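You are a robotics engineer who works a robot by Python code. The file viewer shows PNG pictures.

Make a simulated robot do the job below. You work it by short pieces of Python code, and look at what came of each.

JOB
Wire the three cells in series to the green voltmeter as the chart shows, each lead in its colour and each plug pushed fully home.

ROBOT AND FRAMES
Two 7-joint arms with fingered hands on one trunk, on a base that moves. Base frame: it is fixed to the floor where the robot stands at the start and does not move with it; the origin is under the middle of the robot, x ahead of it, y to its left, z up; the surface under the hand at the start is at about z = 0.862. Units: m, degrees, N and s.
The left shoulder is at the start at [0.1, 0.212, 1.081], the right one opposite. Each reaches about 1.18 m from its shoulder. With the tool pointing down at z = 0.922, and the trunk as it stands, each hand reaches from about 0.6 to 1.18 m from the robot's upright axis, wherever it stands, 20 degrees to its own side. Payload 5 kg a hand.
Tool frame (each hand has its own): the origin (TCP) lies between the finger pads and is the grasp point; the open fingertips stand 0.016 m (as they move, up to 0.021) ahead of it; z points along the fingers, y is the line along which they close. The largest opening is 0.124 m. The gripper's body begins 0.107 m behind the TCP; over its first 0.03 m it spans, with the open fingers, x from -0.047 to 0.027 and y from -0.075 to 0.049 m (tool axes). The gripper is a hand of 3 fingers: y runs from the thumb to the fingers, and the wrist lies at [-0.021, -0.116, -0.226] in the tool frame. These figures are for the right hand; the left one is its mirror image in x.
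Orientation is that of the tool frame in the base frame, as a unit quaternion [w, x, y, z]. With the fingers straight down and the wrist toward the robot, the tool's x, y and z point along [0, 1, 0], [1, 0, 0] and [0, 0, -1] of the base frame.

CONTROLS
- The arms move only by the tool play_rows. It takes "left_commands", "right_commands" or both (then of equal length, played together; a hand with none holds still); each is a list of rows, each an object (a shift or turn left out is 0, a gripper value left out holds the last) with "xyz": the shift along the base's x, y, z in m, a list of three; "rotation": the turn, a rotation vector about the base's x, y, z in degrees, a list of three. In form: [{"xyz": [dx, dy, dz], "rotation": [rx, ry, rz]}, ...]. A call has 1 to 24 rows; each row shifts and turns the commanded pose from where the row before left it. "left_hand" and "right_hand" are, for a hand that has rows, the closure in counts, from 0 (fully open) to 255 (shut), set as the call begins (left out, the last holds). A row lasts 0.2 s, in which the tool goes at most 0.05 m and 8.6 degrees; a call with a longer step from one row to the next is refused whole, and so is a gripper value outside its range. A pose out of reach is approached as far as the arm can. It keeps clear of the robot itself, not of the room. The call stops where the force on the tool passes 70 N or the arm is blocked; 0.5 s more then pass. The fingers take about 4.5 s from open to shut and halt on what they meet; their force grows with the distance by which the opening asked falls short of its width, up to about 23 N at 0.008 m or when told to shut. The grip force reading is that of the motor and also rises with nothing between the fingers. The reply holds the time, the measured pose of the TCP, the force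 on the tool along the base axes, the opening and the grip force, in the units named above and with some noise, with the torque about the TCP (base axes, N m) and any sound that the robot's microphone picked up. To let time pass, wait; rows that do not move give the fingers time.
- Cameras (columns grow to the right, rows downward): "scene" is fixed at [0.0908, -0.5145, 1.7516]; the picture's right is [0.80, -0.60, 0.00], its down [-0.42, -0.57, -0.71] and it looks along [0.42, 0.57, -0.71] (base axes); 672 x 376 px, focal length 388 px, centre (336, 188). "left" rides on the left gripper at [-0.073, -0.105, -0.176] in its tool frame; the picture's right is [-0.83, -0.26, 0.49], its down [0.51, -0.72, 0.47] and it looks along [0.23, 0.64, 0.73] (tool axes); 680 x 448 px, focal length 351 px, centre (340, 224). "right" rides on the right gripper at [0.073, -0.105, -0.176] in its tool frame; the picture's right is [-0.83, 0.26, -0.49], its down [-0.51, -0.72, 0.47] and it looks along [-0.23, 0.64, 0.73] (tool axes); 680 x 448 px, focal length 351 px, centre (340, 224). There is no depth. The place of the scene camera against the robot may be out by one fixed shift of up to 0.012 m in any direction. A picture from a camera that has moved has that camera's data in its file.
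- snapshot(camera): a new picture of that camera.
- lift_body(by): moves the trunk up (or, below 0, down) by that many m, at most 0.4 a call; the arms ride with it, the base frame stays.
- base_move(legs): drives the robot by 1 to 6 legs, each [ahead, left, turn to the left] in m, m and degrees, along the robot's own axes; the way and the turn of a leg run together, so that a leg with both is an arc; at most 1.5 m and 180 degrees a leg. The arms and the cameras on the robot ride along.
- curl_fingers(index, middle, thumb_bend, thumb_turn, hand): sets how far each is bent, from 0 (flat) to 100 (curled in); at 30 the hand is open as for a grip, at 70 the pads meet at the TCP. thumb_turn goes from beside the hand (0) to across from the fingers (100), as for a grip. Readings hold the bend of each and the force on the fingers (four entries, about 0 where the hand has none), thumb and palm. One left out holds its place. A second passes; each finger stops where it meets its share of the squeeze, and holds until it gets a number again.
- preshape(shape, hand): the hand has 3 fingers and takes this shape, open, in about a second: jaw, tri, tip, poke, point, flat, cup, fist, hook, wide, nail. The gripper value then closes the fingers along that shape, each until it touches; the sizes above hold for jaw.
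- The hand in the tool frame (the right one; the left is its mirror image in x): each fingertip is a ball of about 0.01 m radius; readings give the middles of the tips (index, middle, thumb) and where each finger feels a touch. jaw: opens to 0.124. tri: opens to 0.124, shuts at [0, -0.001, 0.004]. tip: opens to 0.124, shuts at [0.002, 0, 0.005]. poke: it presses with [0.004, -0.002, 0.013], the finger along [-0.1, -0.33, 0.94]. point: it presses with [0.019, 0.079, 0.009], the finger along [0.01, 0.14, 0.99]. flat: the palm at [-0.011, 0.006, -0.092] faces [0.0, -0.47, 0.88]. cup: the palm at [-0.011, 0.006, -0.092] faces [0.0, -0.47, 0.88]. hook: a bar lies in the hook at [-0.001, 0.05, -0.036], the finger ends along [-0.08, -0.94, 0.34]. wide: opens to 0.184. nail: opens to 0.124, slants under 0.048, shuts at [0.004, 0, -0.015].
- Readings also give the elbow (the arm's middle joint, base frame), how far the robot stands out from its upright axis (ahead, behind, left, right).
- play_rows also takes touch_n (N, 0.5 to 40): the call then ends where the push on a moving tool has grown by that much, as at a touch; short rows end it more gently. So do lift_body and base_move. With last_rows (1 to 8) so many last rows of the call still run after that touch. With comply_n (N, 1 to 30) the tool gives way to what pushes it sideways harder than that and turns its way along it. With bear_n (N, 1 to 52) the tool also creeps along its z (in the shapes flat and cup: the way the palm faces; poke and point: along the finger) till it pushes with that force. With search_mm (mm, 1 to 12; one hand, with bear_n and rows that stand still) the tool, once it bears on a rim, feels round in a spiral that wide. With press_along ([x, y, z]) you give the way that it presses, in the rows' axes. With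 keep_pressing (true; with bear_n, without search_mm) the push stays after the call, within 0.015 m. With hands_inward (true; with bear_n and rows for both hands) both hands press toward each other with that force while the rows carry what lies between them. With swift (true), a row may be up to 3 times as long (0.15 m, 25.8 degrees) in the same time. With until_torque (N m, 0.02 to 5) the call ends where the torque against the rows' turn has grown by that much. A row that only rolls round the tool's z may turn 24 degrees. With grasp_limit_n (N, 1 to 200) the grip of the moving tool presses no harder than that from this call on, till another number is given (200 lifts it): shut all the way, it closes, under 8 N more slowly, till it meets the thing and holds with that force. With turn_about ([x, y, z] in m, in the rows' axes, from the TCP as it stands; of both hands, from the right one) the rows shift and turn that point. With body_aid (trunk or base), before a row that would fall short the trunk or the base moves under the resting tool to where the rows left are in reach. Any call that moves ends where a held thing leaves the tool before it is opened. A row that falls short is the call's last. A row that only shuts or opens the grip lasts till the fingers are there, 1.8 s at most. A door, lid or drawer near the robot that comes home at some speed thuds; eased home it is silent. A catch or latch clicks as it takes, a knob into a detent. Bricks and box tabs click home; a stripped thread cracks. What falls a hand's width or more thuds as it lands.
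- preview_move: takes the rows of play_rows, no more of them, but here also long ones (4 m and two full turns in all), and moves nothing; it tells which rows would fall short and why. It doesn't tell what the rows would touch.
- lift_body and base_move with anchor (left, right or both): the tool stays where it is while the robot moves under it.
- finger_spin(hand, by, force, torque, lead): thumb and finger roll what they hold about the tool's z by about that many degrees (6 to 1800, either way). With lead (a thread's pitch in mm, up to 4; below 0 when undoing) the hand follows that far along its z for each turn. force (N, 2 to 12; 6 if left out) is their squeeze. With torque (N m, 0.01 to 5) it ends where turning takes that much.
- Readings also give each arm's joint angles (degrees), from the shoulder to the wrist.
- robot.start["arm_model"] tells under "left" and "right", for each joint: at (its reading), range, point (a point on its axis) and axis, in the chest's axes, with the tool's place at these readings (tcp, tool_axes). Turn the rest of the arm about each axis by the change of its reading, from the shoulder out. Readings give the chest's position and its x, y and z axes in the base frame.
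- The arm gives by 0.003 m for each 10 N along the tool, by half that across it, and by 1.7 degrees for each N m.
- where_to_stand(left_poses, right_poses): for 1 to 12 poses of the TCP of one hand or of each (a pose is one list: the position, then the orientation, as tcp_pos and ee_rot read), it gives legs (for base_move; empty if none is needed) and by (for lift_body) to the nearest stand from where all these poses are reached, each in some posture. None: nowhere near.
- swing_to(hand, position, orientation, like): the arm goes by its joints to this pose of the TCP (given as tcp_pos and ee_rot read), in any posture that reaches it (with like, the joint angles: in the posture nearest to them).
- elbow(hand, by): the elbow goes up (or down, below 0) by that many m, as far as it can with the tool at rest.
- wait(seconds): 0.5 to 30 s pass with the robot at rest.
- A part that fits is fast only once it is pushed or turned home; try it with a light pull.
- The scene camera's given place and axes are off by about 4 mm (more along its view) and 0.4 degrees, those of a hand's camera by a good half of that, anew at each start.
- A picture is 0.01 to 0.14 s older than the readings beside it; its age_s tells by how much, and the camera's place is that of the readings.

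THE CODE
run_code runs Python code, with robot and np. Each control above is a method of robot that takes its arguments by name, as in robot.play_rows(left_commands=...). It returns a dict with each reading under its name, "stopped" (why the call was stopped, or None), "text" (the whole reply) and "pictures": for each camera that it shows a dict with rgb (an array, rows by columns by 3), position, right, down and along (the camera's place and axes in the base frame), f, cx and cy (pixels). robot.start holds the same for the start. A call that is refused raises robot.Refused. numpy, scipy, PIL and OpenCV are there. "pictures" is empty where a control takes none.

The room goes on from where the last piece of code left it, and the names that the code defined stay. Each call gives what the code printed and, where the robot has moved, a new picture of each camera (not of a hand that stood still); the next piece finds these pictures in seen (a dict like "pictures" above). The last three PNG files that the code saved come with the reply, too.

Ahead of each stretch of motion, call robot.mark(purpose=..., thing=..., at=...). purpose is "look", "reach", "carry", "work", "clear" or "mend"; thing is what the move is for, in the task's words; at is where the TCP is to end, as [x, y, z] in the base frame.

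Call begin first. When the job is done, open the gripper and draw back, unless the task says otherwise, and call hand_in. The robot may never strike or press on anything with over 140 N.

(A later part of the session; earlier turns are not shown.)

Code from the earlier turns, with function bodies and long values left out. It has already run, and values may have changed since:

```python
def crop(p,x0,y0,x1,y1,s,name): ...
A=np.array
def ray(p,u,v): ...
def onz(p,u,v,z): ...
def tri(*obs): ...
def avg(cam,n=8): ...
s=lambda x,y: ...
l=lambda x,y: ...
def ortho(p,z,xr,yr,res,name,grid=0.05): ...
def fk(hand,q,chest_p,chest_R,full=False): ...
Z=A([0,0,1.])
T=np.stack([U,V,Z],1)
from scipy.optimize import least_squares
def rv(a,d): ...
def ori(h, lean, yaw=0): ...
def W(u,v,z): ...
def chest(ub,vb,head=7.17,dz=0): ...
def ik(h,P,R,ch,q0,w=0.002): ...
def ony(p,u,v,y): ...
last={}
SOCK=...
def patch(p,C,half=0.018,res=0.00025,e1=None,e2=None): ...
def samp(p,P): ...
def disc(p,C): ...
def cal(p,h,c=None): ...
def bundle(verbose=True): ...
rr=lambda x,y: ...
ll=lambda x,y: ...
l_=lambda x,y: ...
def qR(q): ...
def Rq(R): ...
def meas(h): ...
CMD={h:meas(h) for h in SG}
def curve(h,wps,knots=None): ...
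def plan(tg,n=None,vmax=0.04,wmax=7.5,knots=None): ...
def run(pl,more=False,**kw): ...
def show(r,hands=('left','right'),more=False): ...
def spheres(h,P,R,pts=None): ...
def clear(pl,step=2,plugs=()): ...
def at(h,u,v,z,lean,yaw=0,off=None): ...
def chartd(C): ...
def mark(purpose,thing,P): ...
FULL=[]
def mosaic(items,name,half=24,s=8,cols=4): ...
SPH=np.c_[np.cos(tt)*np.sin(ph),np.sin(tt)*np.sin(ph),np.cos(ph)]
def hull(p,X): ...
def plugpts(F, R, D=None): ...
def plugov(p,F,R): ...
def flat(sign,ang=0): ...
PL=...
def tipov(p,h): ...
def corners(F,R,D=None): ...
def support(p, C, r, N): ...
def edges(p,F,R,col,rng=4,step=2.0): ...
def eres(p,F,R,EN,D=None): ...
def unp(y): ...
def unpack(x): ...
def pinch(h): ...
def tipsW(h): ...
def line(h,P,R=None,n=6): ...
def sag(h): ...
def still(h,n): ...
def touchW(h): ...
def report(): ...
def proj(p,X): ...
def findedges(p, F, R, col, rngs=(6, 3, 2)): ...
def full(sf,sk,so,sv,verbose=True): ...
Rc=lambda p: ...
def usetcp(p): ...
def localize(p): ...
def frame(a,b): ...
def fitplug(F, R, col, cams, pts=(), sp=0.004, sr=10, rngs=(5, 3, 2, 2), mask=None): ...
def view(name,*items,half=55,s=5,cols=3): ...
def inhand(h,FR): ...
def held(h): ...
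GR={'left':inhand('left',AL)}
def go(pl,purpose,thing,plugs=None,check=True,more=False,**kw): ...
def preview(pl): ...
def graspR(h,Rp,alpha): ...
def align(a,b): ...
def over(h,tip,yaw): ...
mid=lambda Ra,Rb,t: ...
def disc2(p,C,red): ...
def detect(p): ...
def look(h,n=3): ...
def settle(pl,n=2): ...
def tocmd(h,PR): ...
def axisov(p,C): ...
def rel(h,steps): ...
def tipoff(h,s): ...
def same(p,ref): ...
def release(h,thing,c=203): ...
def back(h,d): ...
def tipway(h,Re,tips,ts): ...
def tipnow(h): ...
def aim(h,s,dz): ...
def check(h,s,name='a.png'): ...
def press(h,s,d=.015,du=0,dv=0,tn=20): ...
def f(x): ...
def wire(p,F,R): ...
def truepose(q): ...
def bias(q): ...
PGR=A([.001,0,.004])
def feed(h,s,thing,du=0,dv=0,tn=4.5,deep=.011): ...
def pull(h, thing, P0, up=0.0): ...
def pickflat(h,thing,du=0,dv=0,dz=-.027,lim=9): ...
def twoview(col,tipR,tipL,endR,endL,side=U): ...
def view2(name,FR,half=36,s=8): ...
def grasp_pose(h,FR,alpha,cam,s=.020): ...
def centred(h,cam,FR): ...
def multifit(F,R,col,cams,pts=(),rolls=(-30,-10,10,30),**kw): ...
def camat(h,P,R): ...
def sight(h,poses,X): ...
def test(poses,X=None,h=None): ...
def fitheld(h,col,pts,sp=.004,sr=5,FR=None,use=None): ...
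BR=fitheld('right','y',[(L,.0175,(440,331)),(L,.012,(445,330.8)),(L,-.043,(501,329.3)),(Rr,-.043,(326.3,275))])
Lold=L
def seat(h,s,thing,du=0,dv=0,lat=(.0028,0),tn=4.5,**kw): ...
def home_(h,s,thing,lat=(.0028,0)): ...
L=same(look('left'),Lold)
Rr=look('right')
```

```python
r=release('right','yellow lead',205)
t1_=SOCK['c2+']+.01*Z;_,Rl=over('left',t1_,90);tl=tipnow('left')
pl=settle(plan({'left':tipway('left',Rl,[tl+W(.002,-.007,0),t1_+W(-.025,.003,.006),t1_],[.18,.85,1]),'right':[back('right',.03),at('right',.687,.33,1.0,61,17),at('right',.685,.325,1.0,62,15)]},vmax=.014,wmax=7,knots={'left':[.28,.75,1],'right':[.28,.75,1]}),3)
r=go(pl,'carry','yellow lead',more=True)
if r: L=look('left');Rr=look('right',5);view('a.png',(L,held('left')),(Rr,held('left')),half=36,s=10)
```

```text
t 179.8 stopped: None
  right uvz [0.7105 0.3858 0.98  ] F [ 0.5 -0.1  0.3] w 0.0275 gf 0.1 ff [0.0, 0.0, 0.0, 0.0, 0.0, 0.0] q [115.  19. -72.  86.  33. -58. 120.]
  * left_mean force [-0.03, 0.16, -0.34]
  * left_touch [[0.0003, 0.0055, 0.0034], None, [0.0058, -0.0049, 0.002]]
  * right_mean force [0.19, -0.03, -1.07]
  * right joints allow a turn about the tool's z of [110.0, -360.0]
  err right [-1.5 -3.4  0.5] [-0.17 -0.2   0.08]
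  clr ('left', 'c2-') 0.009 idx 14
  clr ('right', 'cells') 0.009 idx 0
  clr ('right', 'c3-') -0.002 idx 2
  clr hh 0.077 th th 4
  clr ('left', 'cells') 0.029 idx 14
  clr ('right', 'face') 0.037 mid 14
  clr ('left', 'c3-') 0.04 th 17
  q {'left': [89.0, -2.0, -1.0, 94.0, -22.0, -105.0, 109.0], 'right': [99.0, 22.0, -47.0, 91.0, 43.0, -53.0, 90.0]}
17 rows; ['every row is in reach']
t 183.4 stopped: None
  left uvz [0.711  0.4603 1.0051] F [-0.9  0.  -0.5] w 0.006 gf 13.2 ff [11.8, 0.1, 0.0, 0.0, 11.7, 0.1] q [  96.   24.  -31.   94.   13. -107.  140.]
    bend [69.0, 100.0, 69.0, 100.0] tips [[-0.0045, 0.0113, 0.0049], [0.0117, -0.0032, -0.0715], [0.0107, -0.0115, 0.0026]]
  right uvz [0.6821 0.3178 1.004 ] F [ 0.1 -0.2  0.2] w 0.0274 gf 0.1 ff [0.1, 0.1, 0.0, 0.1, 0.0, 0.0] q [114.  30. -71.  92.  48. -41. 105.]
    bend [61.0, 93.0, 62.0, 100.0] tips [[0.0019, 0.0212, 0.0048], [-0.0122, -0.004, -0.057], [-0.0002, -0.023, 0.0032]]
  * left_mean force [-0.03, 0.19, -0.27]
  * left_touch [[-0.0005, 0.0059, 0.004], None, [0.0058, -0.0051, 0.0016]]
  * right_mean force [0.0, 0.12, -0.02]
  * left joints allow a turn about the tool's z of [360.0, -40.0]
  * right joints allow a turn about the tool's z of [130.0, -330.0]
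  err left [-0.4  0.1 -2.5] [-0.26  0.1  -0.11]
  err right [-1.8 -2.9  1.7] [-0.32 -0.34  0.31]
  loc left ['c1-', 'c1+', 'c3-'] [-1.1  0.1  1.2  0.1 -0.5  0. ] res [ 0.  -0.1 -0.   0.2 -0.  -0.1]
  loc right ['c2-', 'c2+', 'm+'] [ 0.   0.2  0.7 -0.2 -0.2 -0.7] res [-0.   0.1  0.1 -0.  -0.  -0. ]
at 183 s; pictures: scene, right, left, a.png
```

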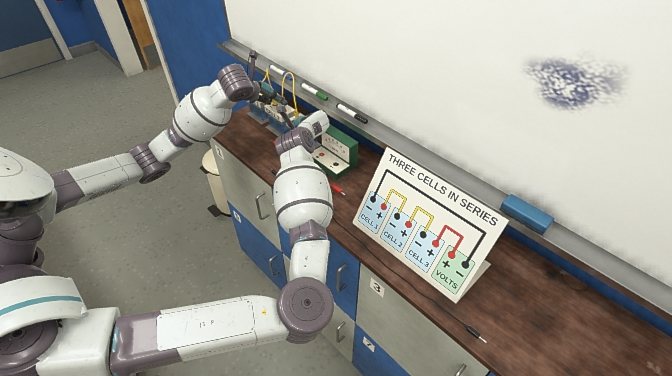

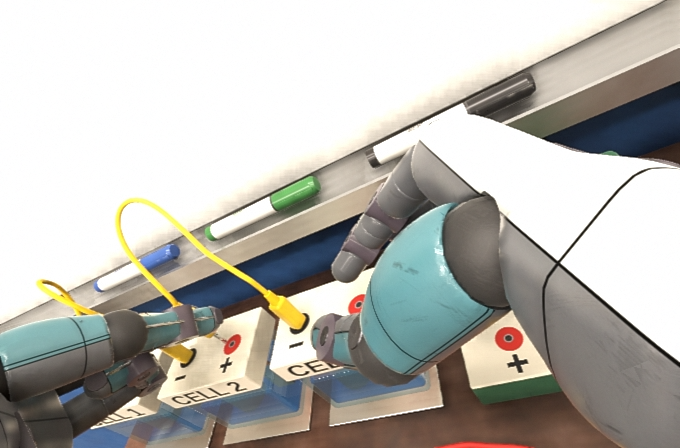

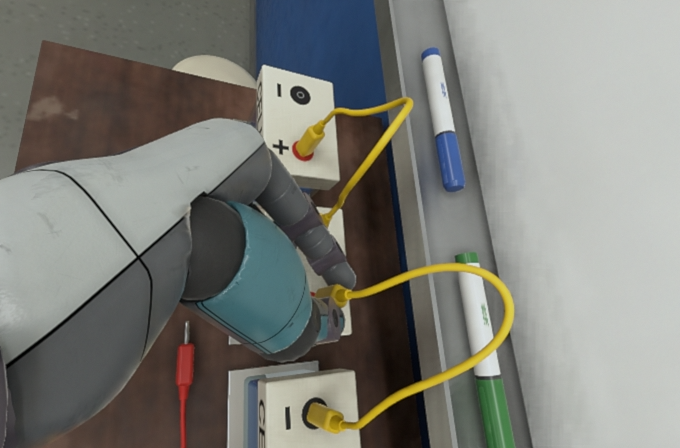

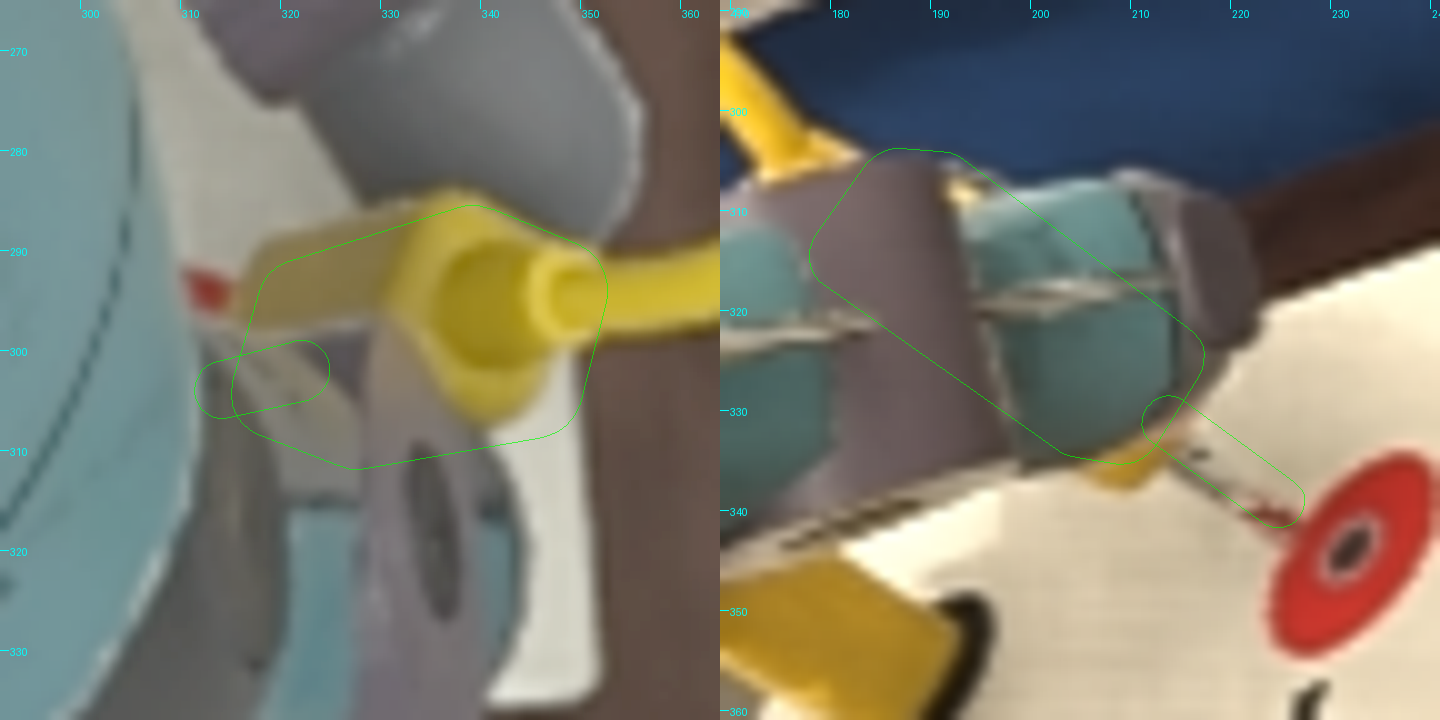

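```python
BL=fitheld('left','y',[(Rr,.0175,(227,342.3)),(Rr,.004,(215.3,334.5)),(Rr,-.043,(176,305)),(L,-.043,(348.3,294.5)),(L,-.032,(341.3,295.6))]);print(tipoff('left','c2+'));view2('a.png',BL)
for s_ in ('c1+','c3-'): print(s_,proj(L,SOCK[s_]+.043*Z),L['obs'].get(s_))
mosaic([(L,proj(L,SOCK[s_]+.02*Z),[proj(L,A([SOCK[s_],SOCK[s_]+.043*Z])),hull(L,SOCK[s_]+SPH*A([.0094,.0094,0]))]) for s_ in ('c1+','c3-','c2+')],'b.png',30,8)
```

```text
axis [ 0.028  0.043 -0.999] [24, 5]
  tips in plug frame mm [[-20.0, 12.4, 0.3], [-22.3, -15.0, -0.0]]
[0.5 3.3 3.9]
c1+ [323.269 123.533] [303.0188 150.6458]
c3- [343.2577 426.7256] [315.1771 413.145 ]
at 183 s; pictures: a.png, b.png
```

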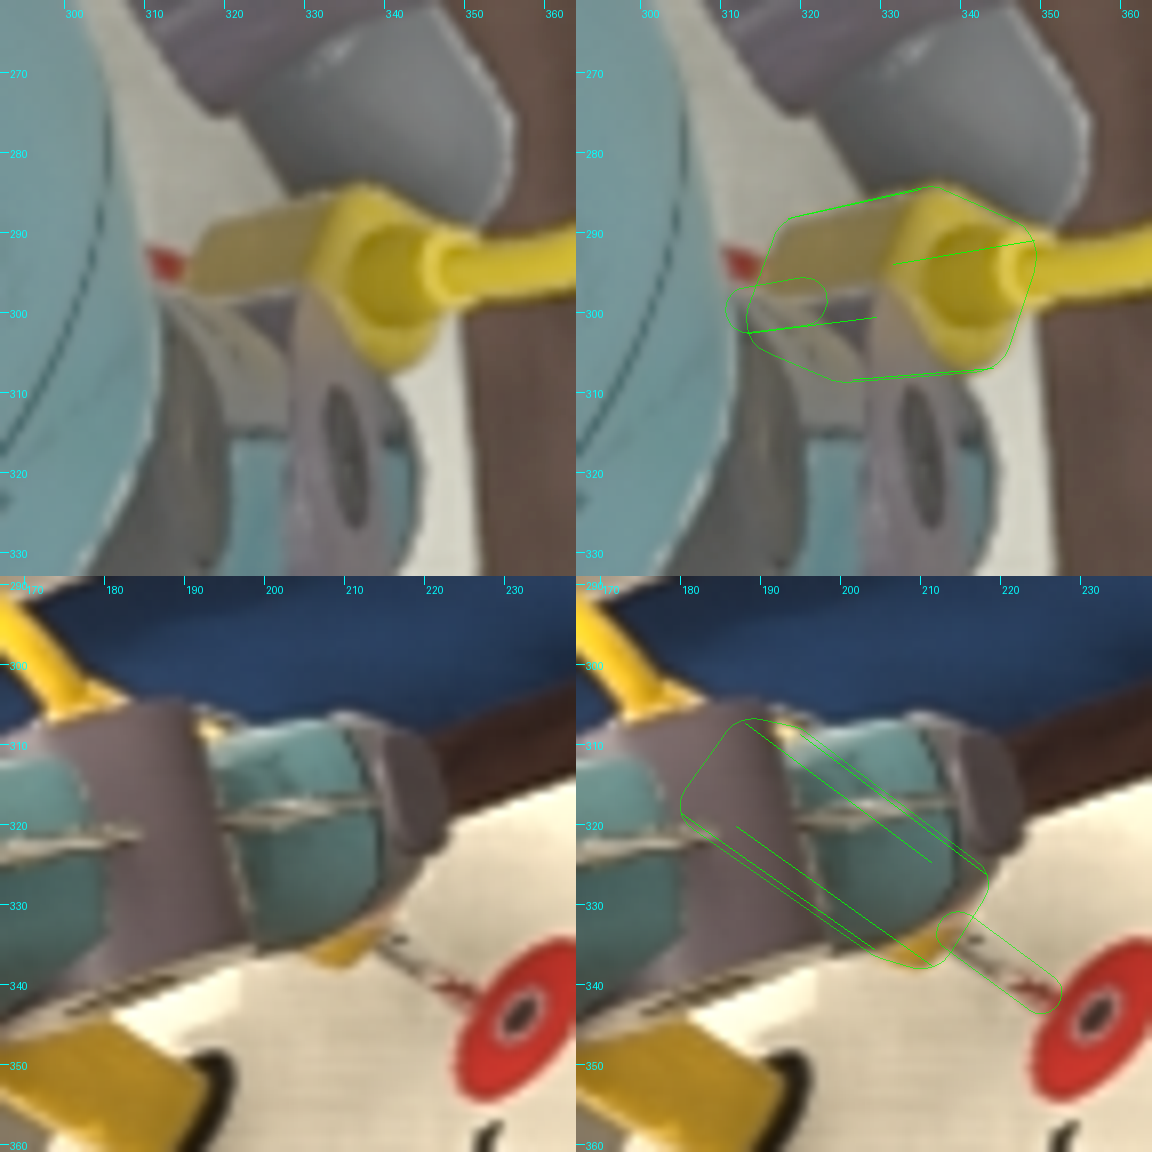

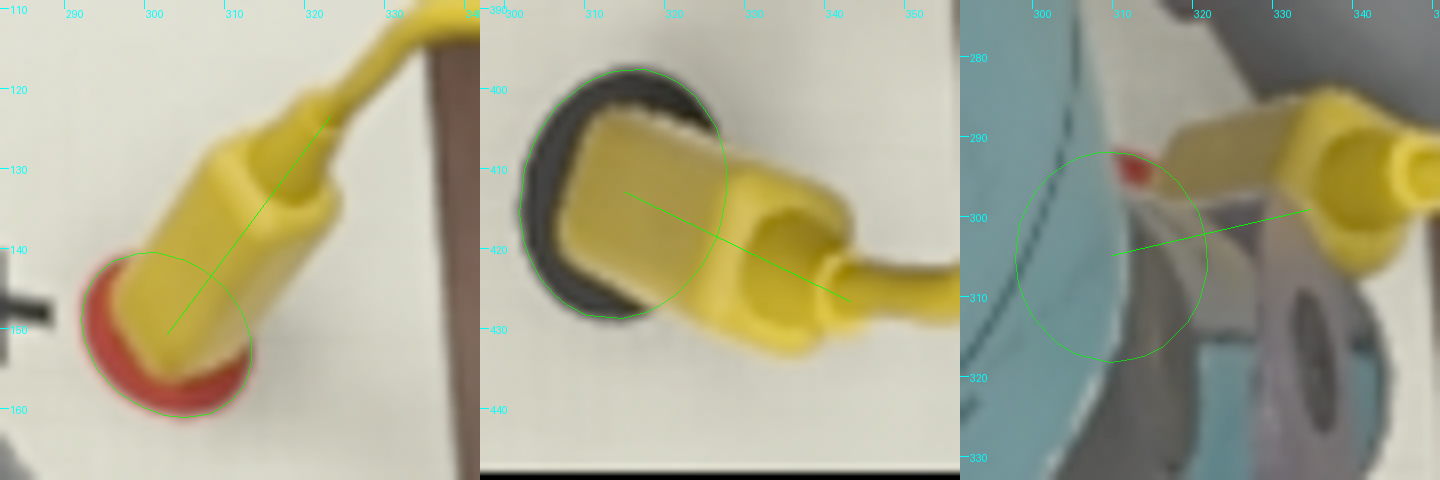

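```python
def rebias(h,old,new):
    # keep the plug fixed in the hand camera's frame, using the new registration
    Pt,Rt=truepose(old);Pm,Rm=old['tcp'][h];F,R=Pm+Rm@GR[h][0],Rm@GR[h][1];f,r_=Rt.T@(F-Pt),Rt.T@R
    Pt,Rt=truepose(new);return Pt+Rt@f,Rt@r_
r=go(settle(plan({'left':[aim('left','c2+',.003)]},n=3),3),'carry','yellow lead',check=False)
Lold,Rold=L,Rr;L=look('left');Rr=same(look('right',5),Rold);print('by reading',tipoff('left','c2+'))
GR['left']=inhand('left',rebias('left',Lold,L));check('left','c2+')
```

```text
t 184.7 stopped: None
  left uvz [0.711  0.4602 1.0048] F [ 0.1 -0.3 -0.6] w 0.006 gf 12.5 ff [11.8, 0.0, 0.0, 0.0, 11.6, 0.0] q [  97.   24.  -29.   93.   15. -108.  140.]
  * left_mean force [-0.41, 0.22, -0.17]
  * left_touch [[0.0002, 0.0059, 0.0041], None, [0.0062, -0.0049, 0.0022]]
  * right_mean force [-0.28, 0.02, -0.09]
  * left joints allow a turn about the tool's z of [360.0, -40.0]
  err left [-1.2  1.4 -2. ] [-0.32  0.14 -0.18]
  loc left ['c1-', 'c1+', 'c3-'] [-0.7 -0.1  1.7  0.2 -0.5 -0.6] res [ 0.  -0.1 -0.1  0.2  0.1 -0.1]
  loc right ['c2-', 'c2+', 'c3-', 'm+'] [ 0.3  0.2  0.8 -0.2 -0.5 -0.6] res [-0.1  0.1  0.  -0.   0.2  0.  -0.1 -0.1]
by reading [-0.8  1.2  3.6]
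tip off [0.4 1.5 4.1]
at 185 s; pictures: scene, a.png
```

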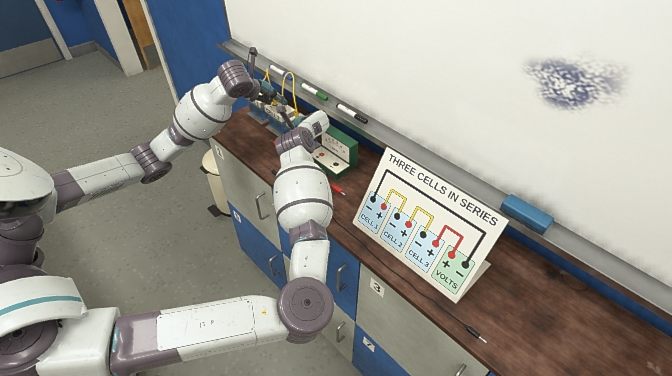

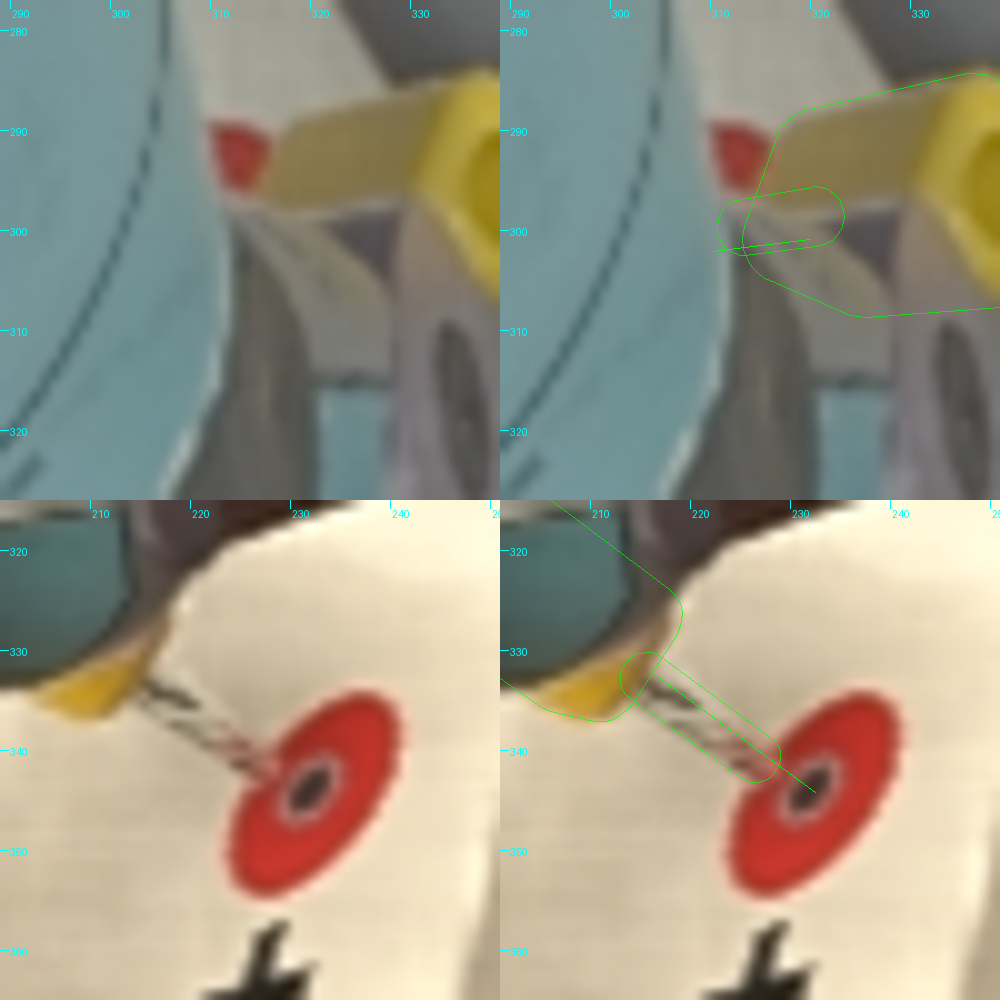

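```python
r=feed('left','c2+','yellow lead',.0004,-.0003,tn=3)
Lold=L;L=look('left');Rr=same(look('right'),Rold);check('left','c2+')
```

```text
t 187.4 stopped: stopped in row 11 (left hand): the force on the tool changed by as much as was asked; the commanded pose now lies on the row's line, as far along as the tool got
  left uvz [0.7124 0.4575 0.9923] F [0.3 1.1 0. ] w 0.0059 gf 13.0 ff [12.6, 0.1, 0.1, 0.0, 11.7, 0.0] q [  96.   24.  -30.   93.   15. -107.  140.]
    bend [70.0, 100.0, 69.0, 100.0] tips [[-0.0046, 0.01, 0.0043], [0.0117, -0.0032, -0.0715], [0.0122, -0.0108, 0.0013]]
  * left_touch [[-0.0001, 0.0056, 0.0039], None, [0.0057, -0.0044, 0.0018]]
  * left joints allow a turn about the tool's z of [360.0, -40.0]
  * stopped in row 11 (left hand) the force on the tool changed by as much as was asked; the commanded pose now lies on the row's line, as far along as the tool got
  err left [0.2 0.5 0.6] [-0.32  0.14 -0.18]
tip [ 1.7 -1.2 -8.4]
  loc left ['c1-', 'c1+', 'c3-'] [-1.2  0.2  0.4  0.2 -0.6 -0.4] res [ 0.  -0.2 -0.1  0.3  0.  -0.1]
  loc right ['c2-', 'c2+', 'c3-', 'm+'] [ 0.3  0.2  0.8 -0.2 -0.4 -0.6] res [-0.1  0.1  0.  -0.   0.2  0.  -0.1 -0.1]
tip off [ 1.7 -1.2 -8.4]
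at 187 s; pictures: scene, left, a.png
```

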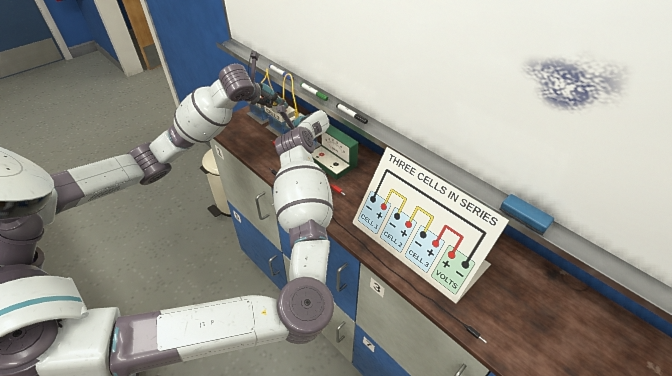

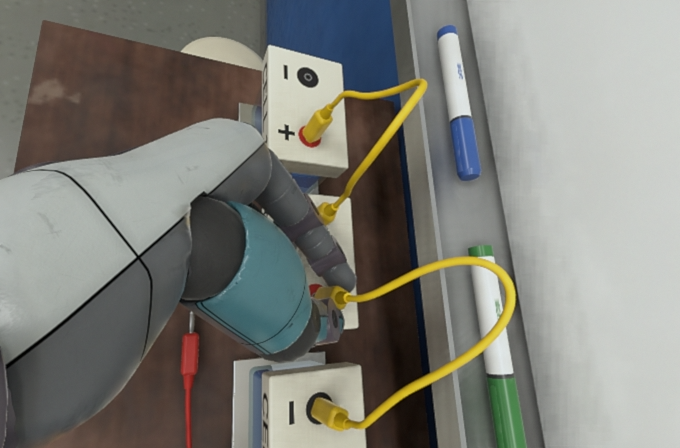

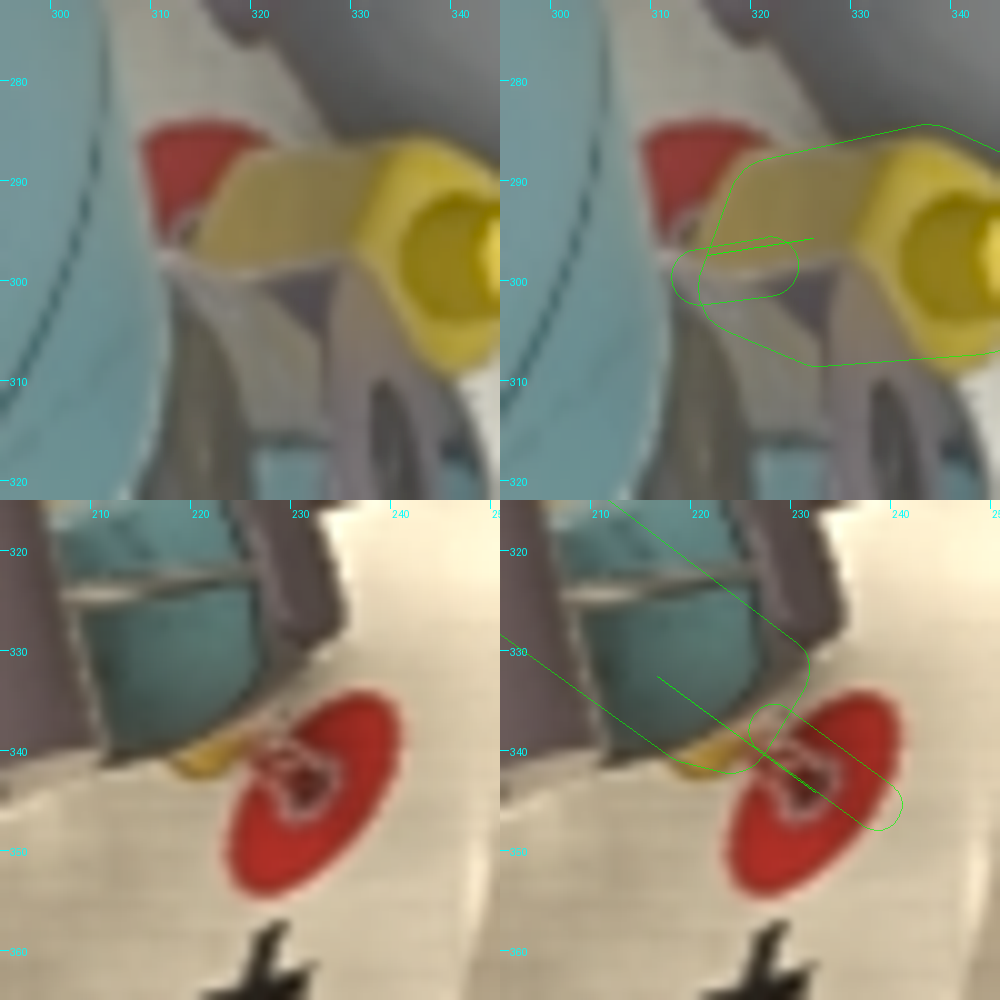

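```python
r=home_('left','c2+','yellow lead',(.001,.0024))
L=look('left');Rr=same(look('right'),Rold);check('left','c2+')
```

```text
t 190.6 stopped: None
  left uvz [0.7124 0.4594 0.9802] F [-1.7  0.2  7.6] w 0.0061 gf 12.9 ff [13.5, 0.0, 0.0, 0.1, 13.6, 0.1] q [  95.   24.  -30.   93.   14. -106.  140.]
    bend [70.0, 100.0, 68.0, 100.0] tips [[-0.0037, 0.0088, 0.0042], [0.0117, -0.0032, -0.0715], [0.0111, -0.0128, 0.0028]]
  * left_mean force [-1.15, 0.44, 8.65]
  * left_touch [[-0.0004, 0.0043, 0.0044], None, [0.0059, -0.0059, 0.0024]]
  * right_mean force [0.32, 0.12, 0.05]
  * left joints allow a turn about the tool's z of [360.0, -40.0]
  * heard snap
  err left [-1.  -0.5  8. ] [-0.02 -0.15  0.04]
tip [  1.9   0.7 -20.5]
t 192.3 stopped: None
  left uvz [0.7124 0.4578 0.9838] F [-0.8 -0.5 -5.7] w 0.0046 gf 12.5 ff [10.3, 0.0, 0.1, 0.0, 11.0, 0.0] q [  95.   24.  -30.   93.   14. -107.  140.]
  * left_mean force [-1.18, 0.82, -5.29]
  * left_touch [[0.0005, 0.0062, 0.0041], None, [0.0073, -0.0036, 0.0015]]
  * right_mean force [0.03, -0.25, -0.17]
  * left joints allow a turn about the tool's z of [360.0, -40.0]
  err left [-0.3 -0.4  1.1] [0.1  0.01 0.05]
rise mm [-0.  -1.6  3.6]
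  loc left ['c1-', 'c1+', 'c3-'] [-0.8  0.2  1.4  0.1 -0.4 -0.3] res [-0.  -0.1 -0.   0.2  0.  -0.1]
  loc right ['m+'] [-0.5 -0.8  0.5  0.5 -0.4 -0.1] res [-0. -0.]
tip off [  1.8  -0.8 -16.9]
at 192 s; pictures: scene, left, a.png
```

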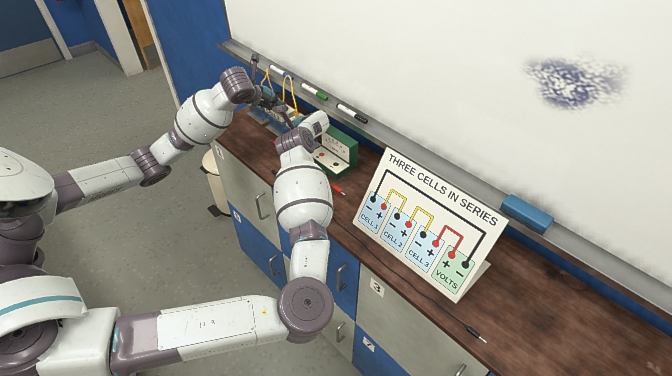

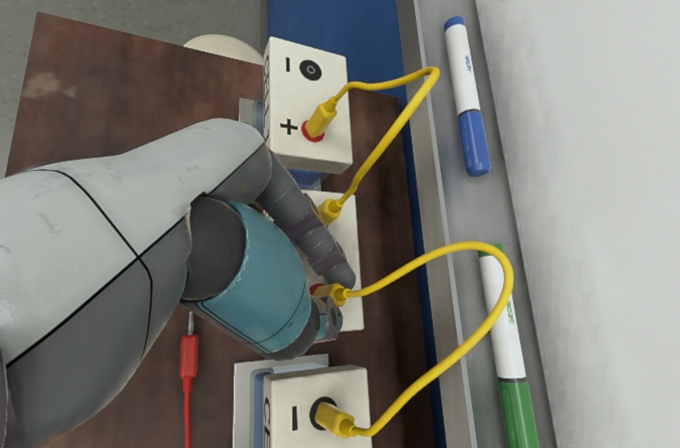

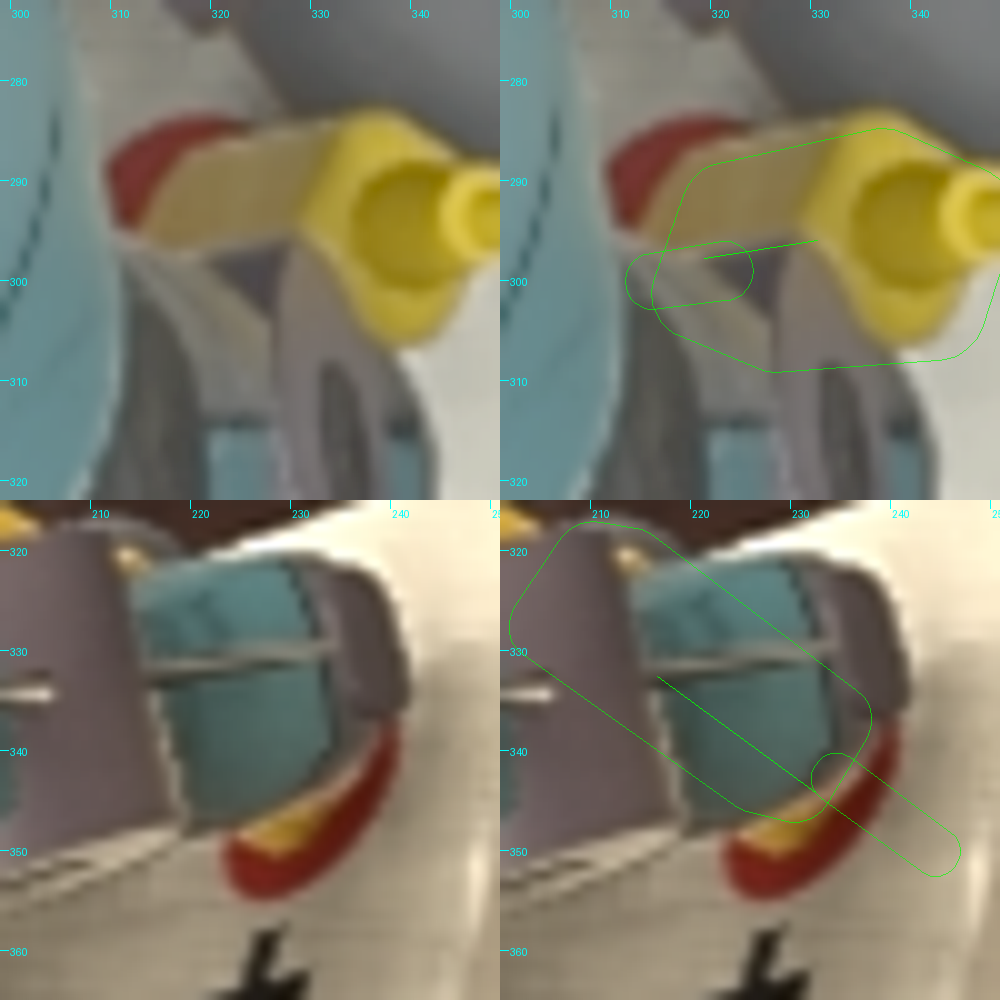

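```python
r=release('left','yellow lead',207)
Pl,Rl=CMD['left']
pl=settle(plan({'right':[at('right',.675,.30,1.0,58,14),at('right',.635,.17,.97,22,5),at('right',.636,.104,.895,0,0,PGR)],
   'left':[(Pl+W(-.032,0,.02),Rl),at('left',.62,.42,1.0,30,38),at('left',.595,.35,.955,8,0)]},vmax=.03,wmax=7,knots={'left':[.18,.62,1],'right':[.18,.62,1]}))
r=go(pl,'reach','red lead',right_hand=208,left_hand=203)
if r:
    L=look('left');Rr=look('right');RRp=fitplug(*PL['RR'],'r',[L,Rr],sp=.002,sr=4);print(tipsW('right'),bias(Rr)@T)
    view('a.png',(L,PL['RR']),(Rr,PL['RR']))
```

```text
t 194.4 stopped: None
  left uvz [0.712  0.4573 0.9842] F [-0.1 -1.1  0.7] w 0.0257 gf 0.1 ff [0.1, 0.0, 0.0, 0.1, 0.0, 0.1] q [  95.   24.  -30.   93.   14. -107.  140.]
  * left_mean force [-0.34, 0.05, -1.3]
  * right_mean force [-0.15, -0.08, 0.11]
  * left joints allow a turn about the tool's z of [360.0, -40.0]
  err left [-0.6 -0.9  1.5] [ 0. -0.  0.]
  clr ('left', 'cells') 0.003 idx 0
  clr ('left', 'c2-') 0.007 idx 0
  clr ('left', 'c3-') 0.035 th 0
  clr ('left', 'c2+') -0.003 idx 2
  clr ('right', 'cells') 0.032 idx 0
  clr ('right', 'face') 0.037 mid 0
  clr hh 0.084 th2 th 0
  clr ('right', 'deck') 0.027 idx 26
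  clr ('right', 'table') 0.022 idx 30
  q {'right': [120.0, 37.0, -75.0, 92.0, 56.0, -78.0, 53.0], 'left': [123.0, 43.0, -73.0, 101.0, 62.0, -79.0, 60.0]}
32 rows; ['every row is in reach']
t 201.3 stopped: None
  right uvz [0.6329 0.1011 0.9004] F [-0.8 -0.3  0.5] w 0.0224 gf 0.1 ff [0.1, 0.0, 0.0, 0.1, 0.1, 0.1] q [130.  38. -90.  92.  63. -71.  57.]
  left uvz [0.5949 0.3503 0.9613] F [-1.  -0.1  1.1] w 0.0265 gf 0.0 ff [0.0, 0.0, 0.0, 0.0, 0.1, 0.0] q [105.  35. -46. 101.  50. -94.  51.]
  * left_mean force [-0.08, 0.19, -0.22]
  * right_mean force [0.11, 0.11, -0.36]
  * left joints allow a turn about the tool's z of [200.0, -150.0]
  * right joints allow a turn about the tool's z of [150.0, -140.0]
  err right [-3.1 -1.9  1.4] [-0.15  0.17  0.21]
  err left [-0.1 -0.4  1.3] [-0.05 -0.05  0.15]
  loc left ['c3+', 'm+', 'm-'] [ 0.1 -0.   0.2  0.1  0.1 -0.2] res [ 0.1  0.1 -0.1 -0.1  0.1 -0. ]
  loc right ['m+', 'm-'] [ 0.3 -0.3  0.3  0.2  0.2 -0.2] res [-0.   0.1  0.  -0.1]
  plug mid [0.6366 0.1019 0.8664] tip [0.6367 0.0679 0.866 ] axis [ 0.003 -1.    -0.011] side [1.   0.   0.01] n [54, 42] sd [0.6 0.5 0.9 3.3 1.  0.6]
[[0.6541 0.1031 0.8956]
 [0.6287 0.0877 0.9567]
 [0.6108 0.1004 0.8966]] [ 0.0008 -0.0002  0.0007]
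at 201 s; pictures: scene, right, left, a.png
```

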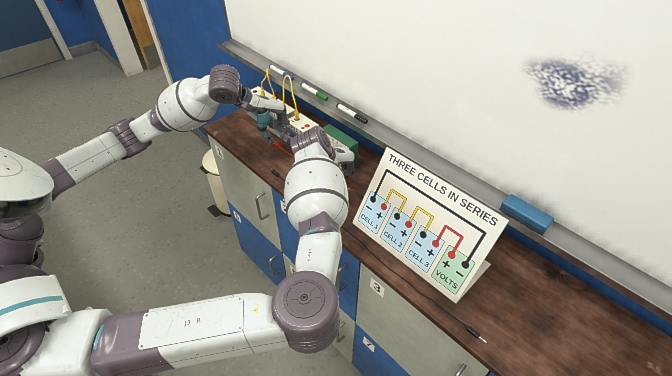

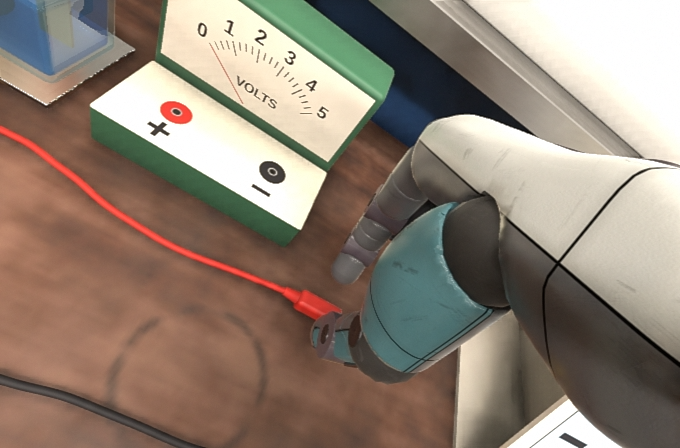

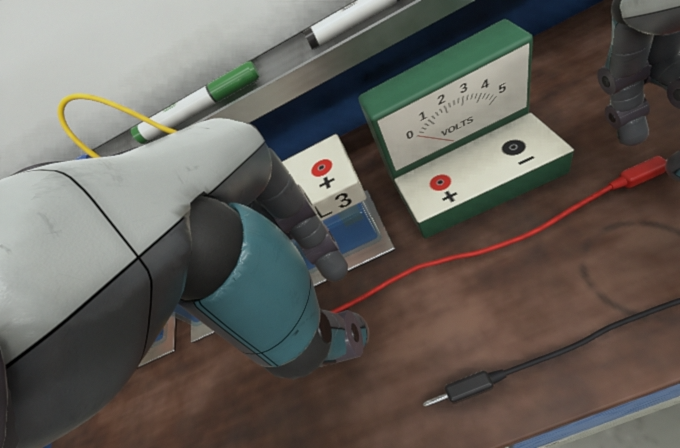

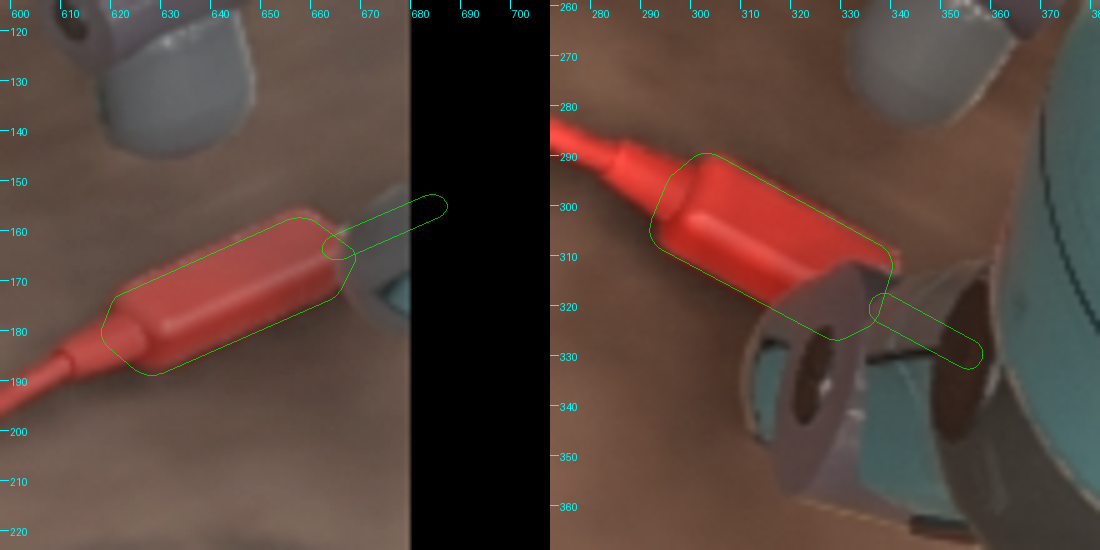

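```python
import inspect
L=look('left');Rr=look('right');S=avg('scene')
crop(S,0,0,672,376,2,'s.png');crop(L,0,0,680,448,1.6,'l.png');crop(Rr,0,0,680,448,1.6,'r.png')
```

```text
  loc left ['c3+', 'm+', 'm-'] [ 0.1 -0.   0.2  0.1  0.1 -0.2] res [ 0.1  0.1 -0.1 -0.1  0.1 -0. ]
  loc right ['m+', 'm-'] [ 0.3 -0.3  0.3  0.2  0.3 -0.1] res [-0.   0.1  0.  -0.1]
at 201 s; pictures: s.png, l.png, r.png
```

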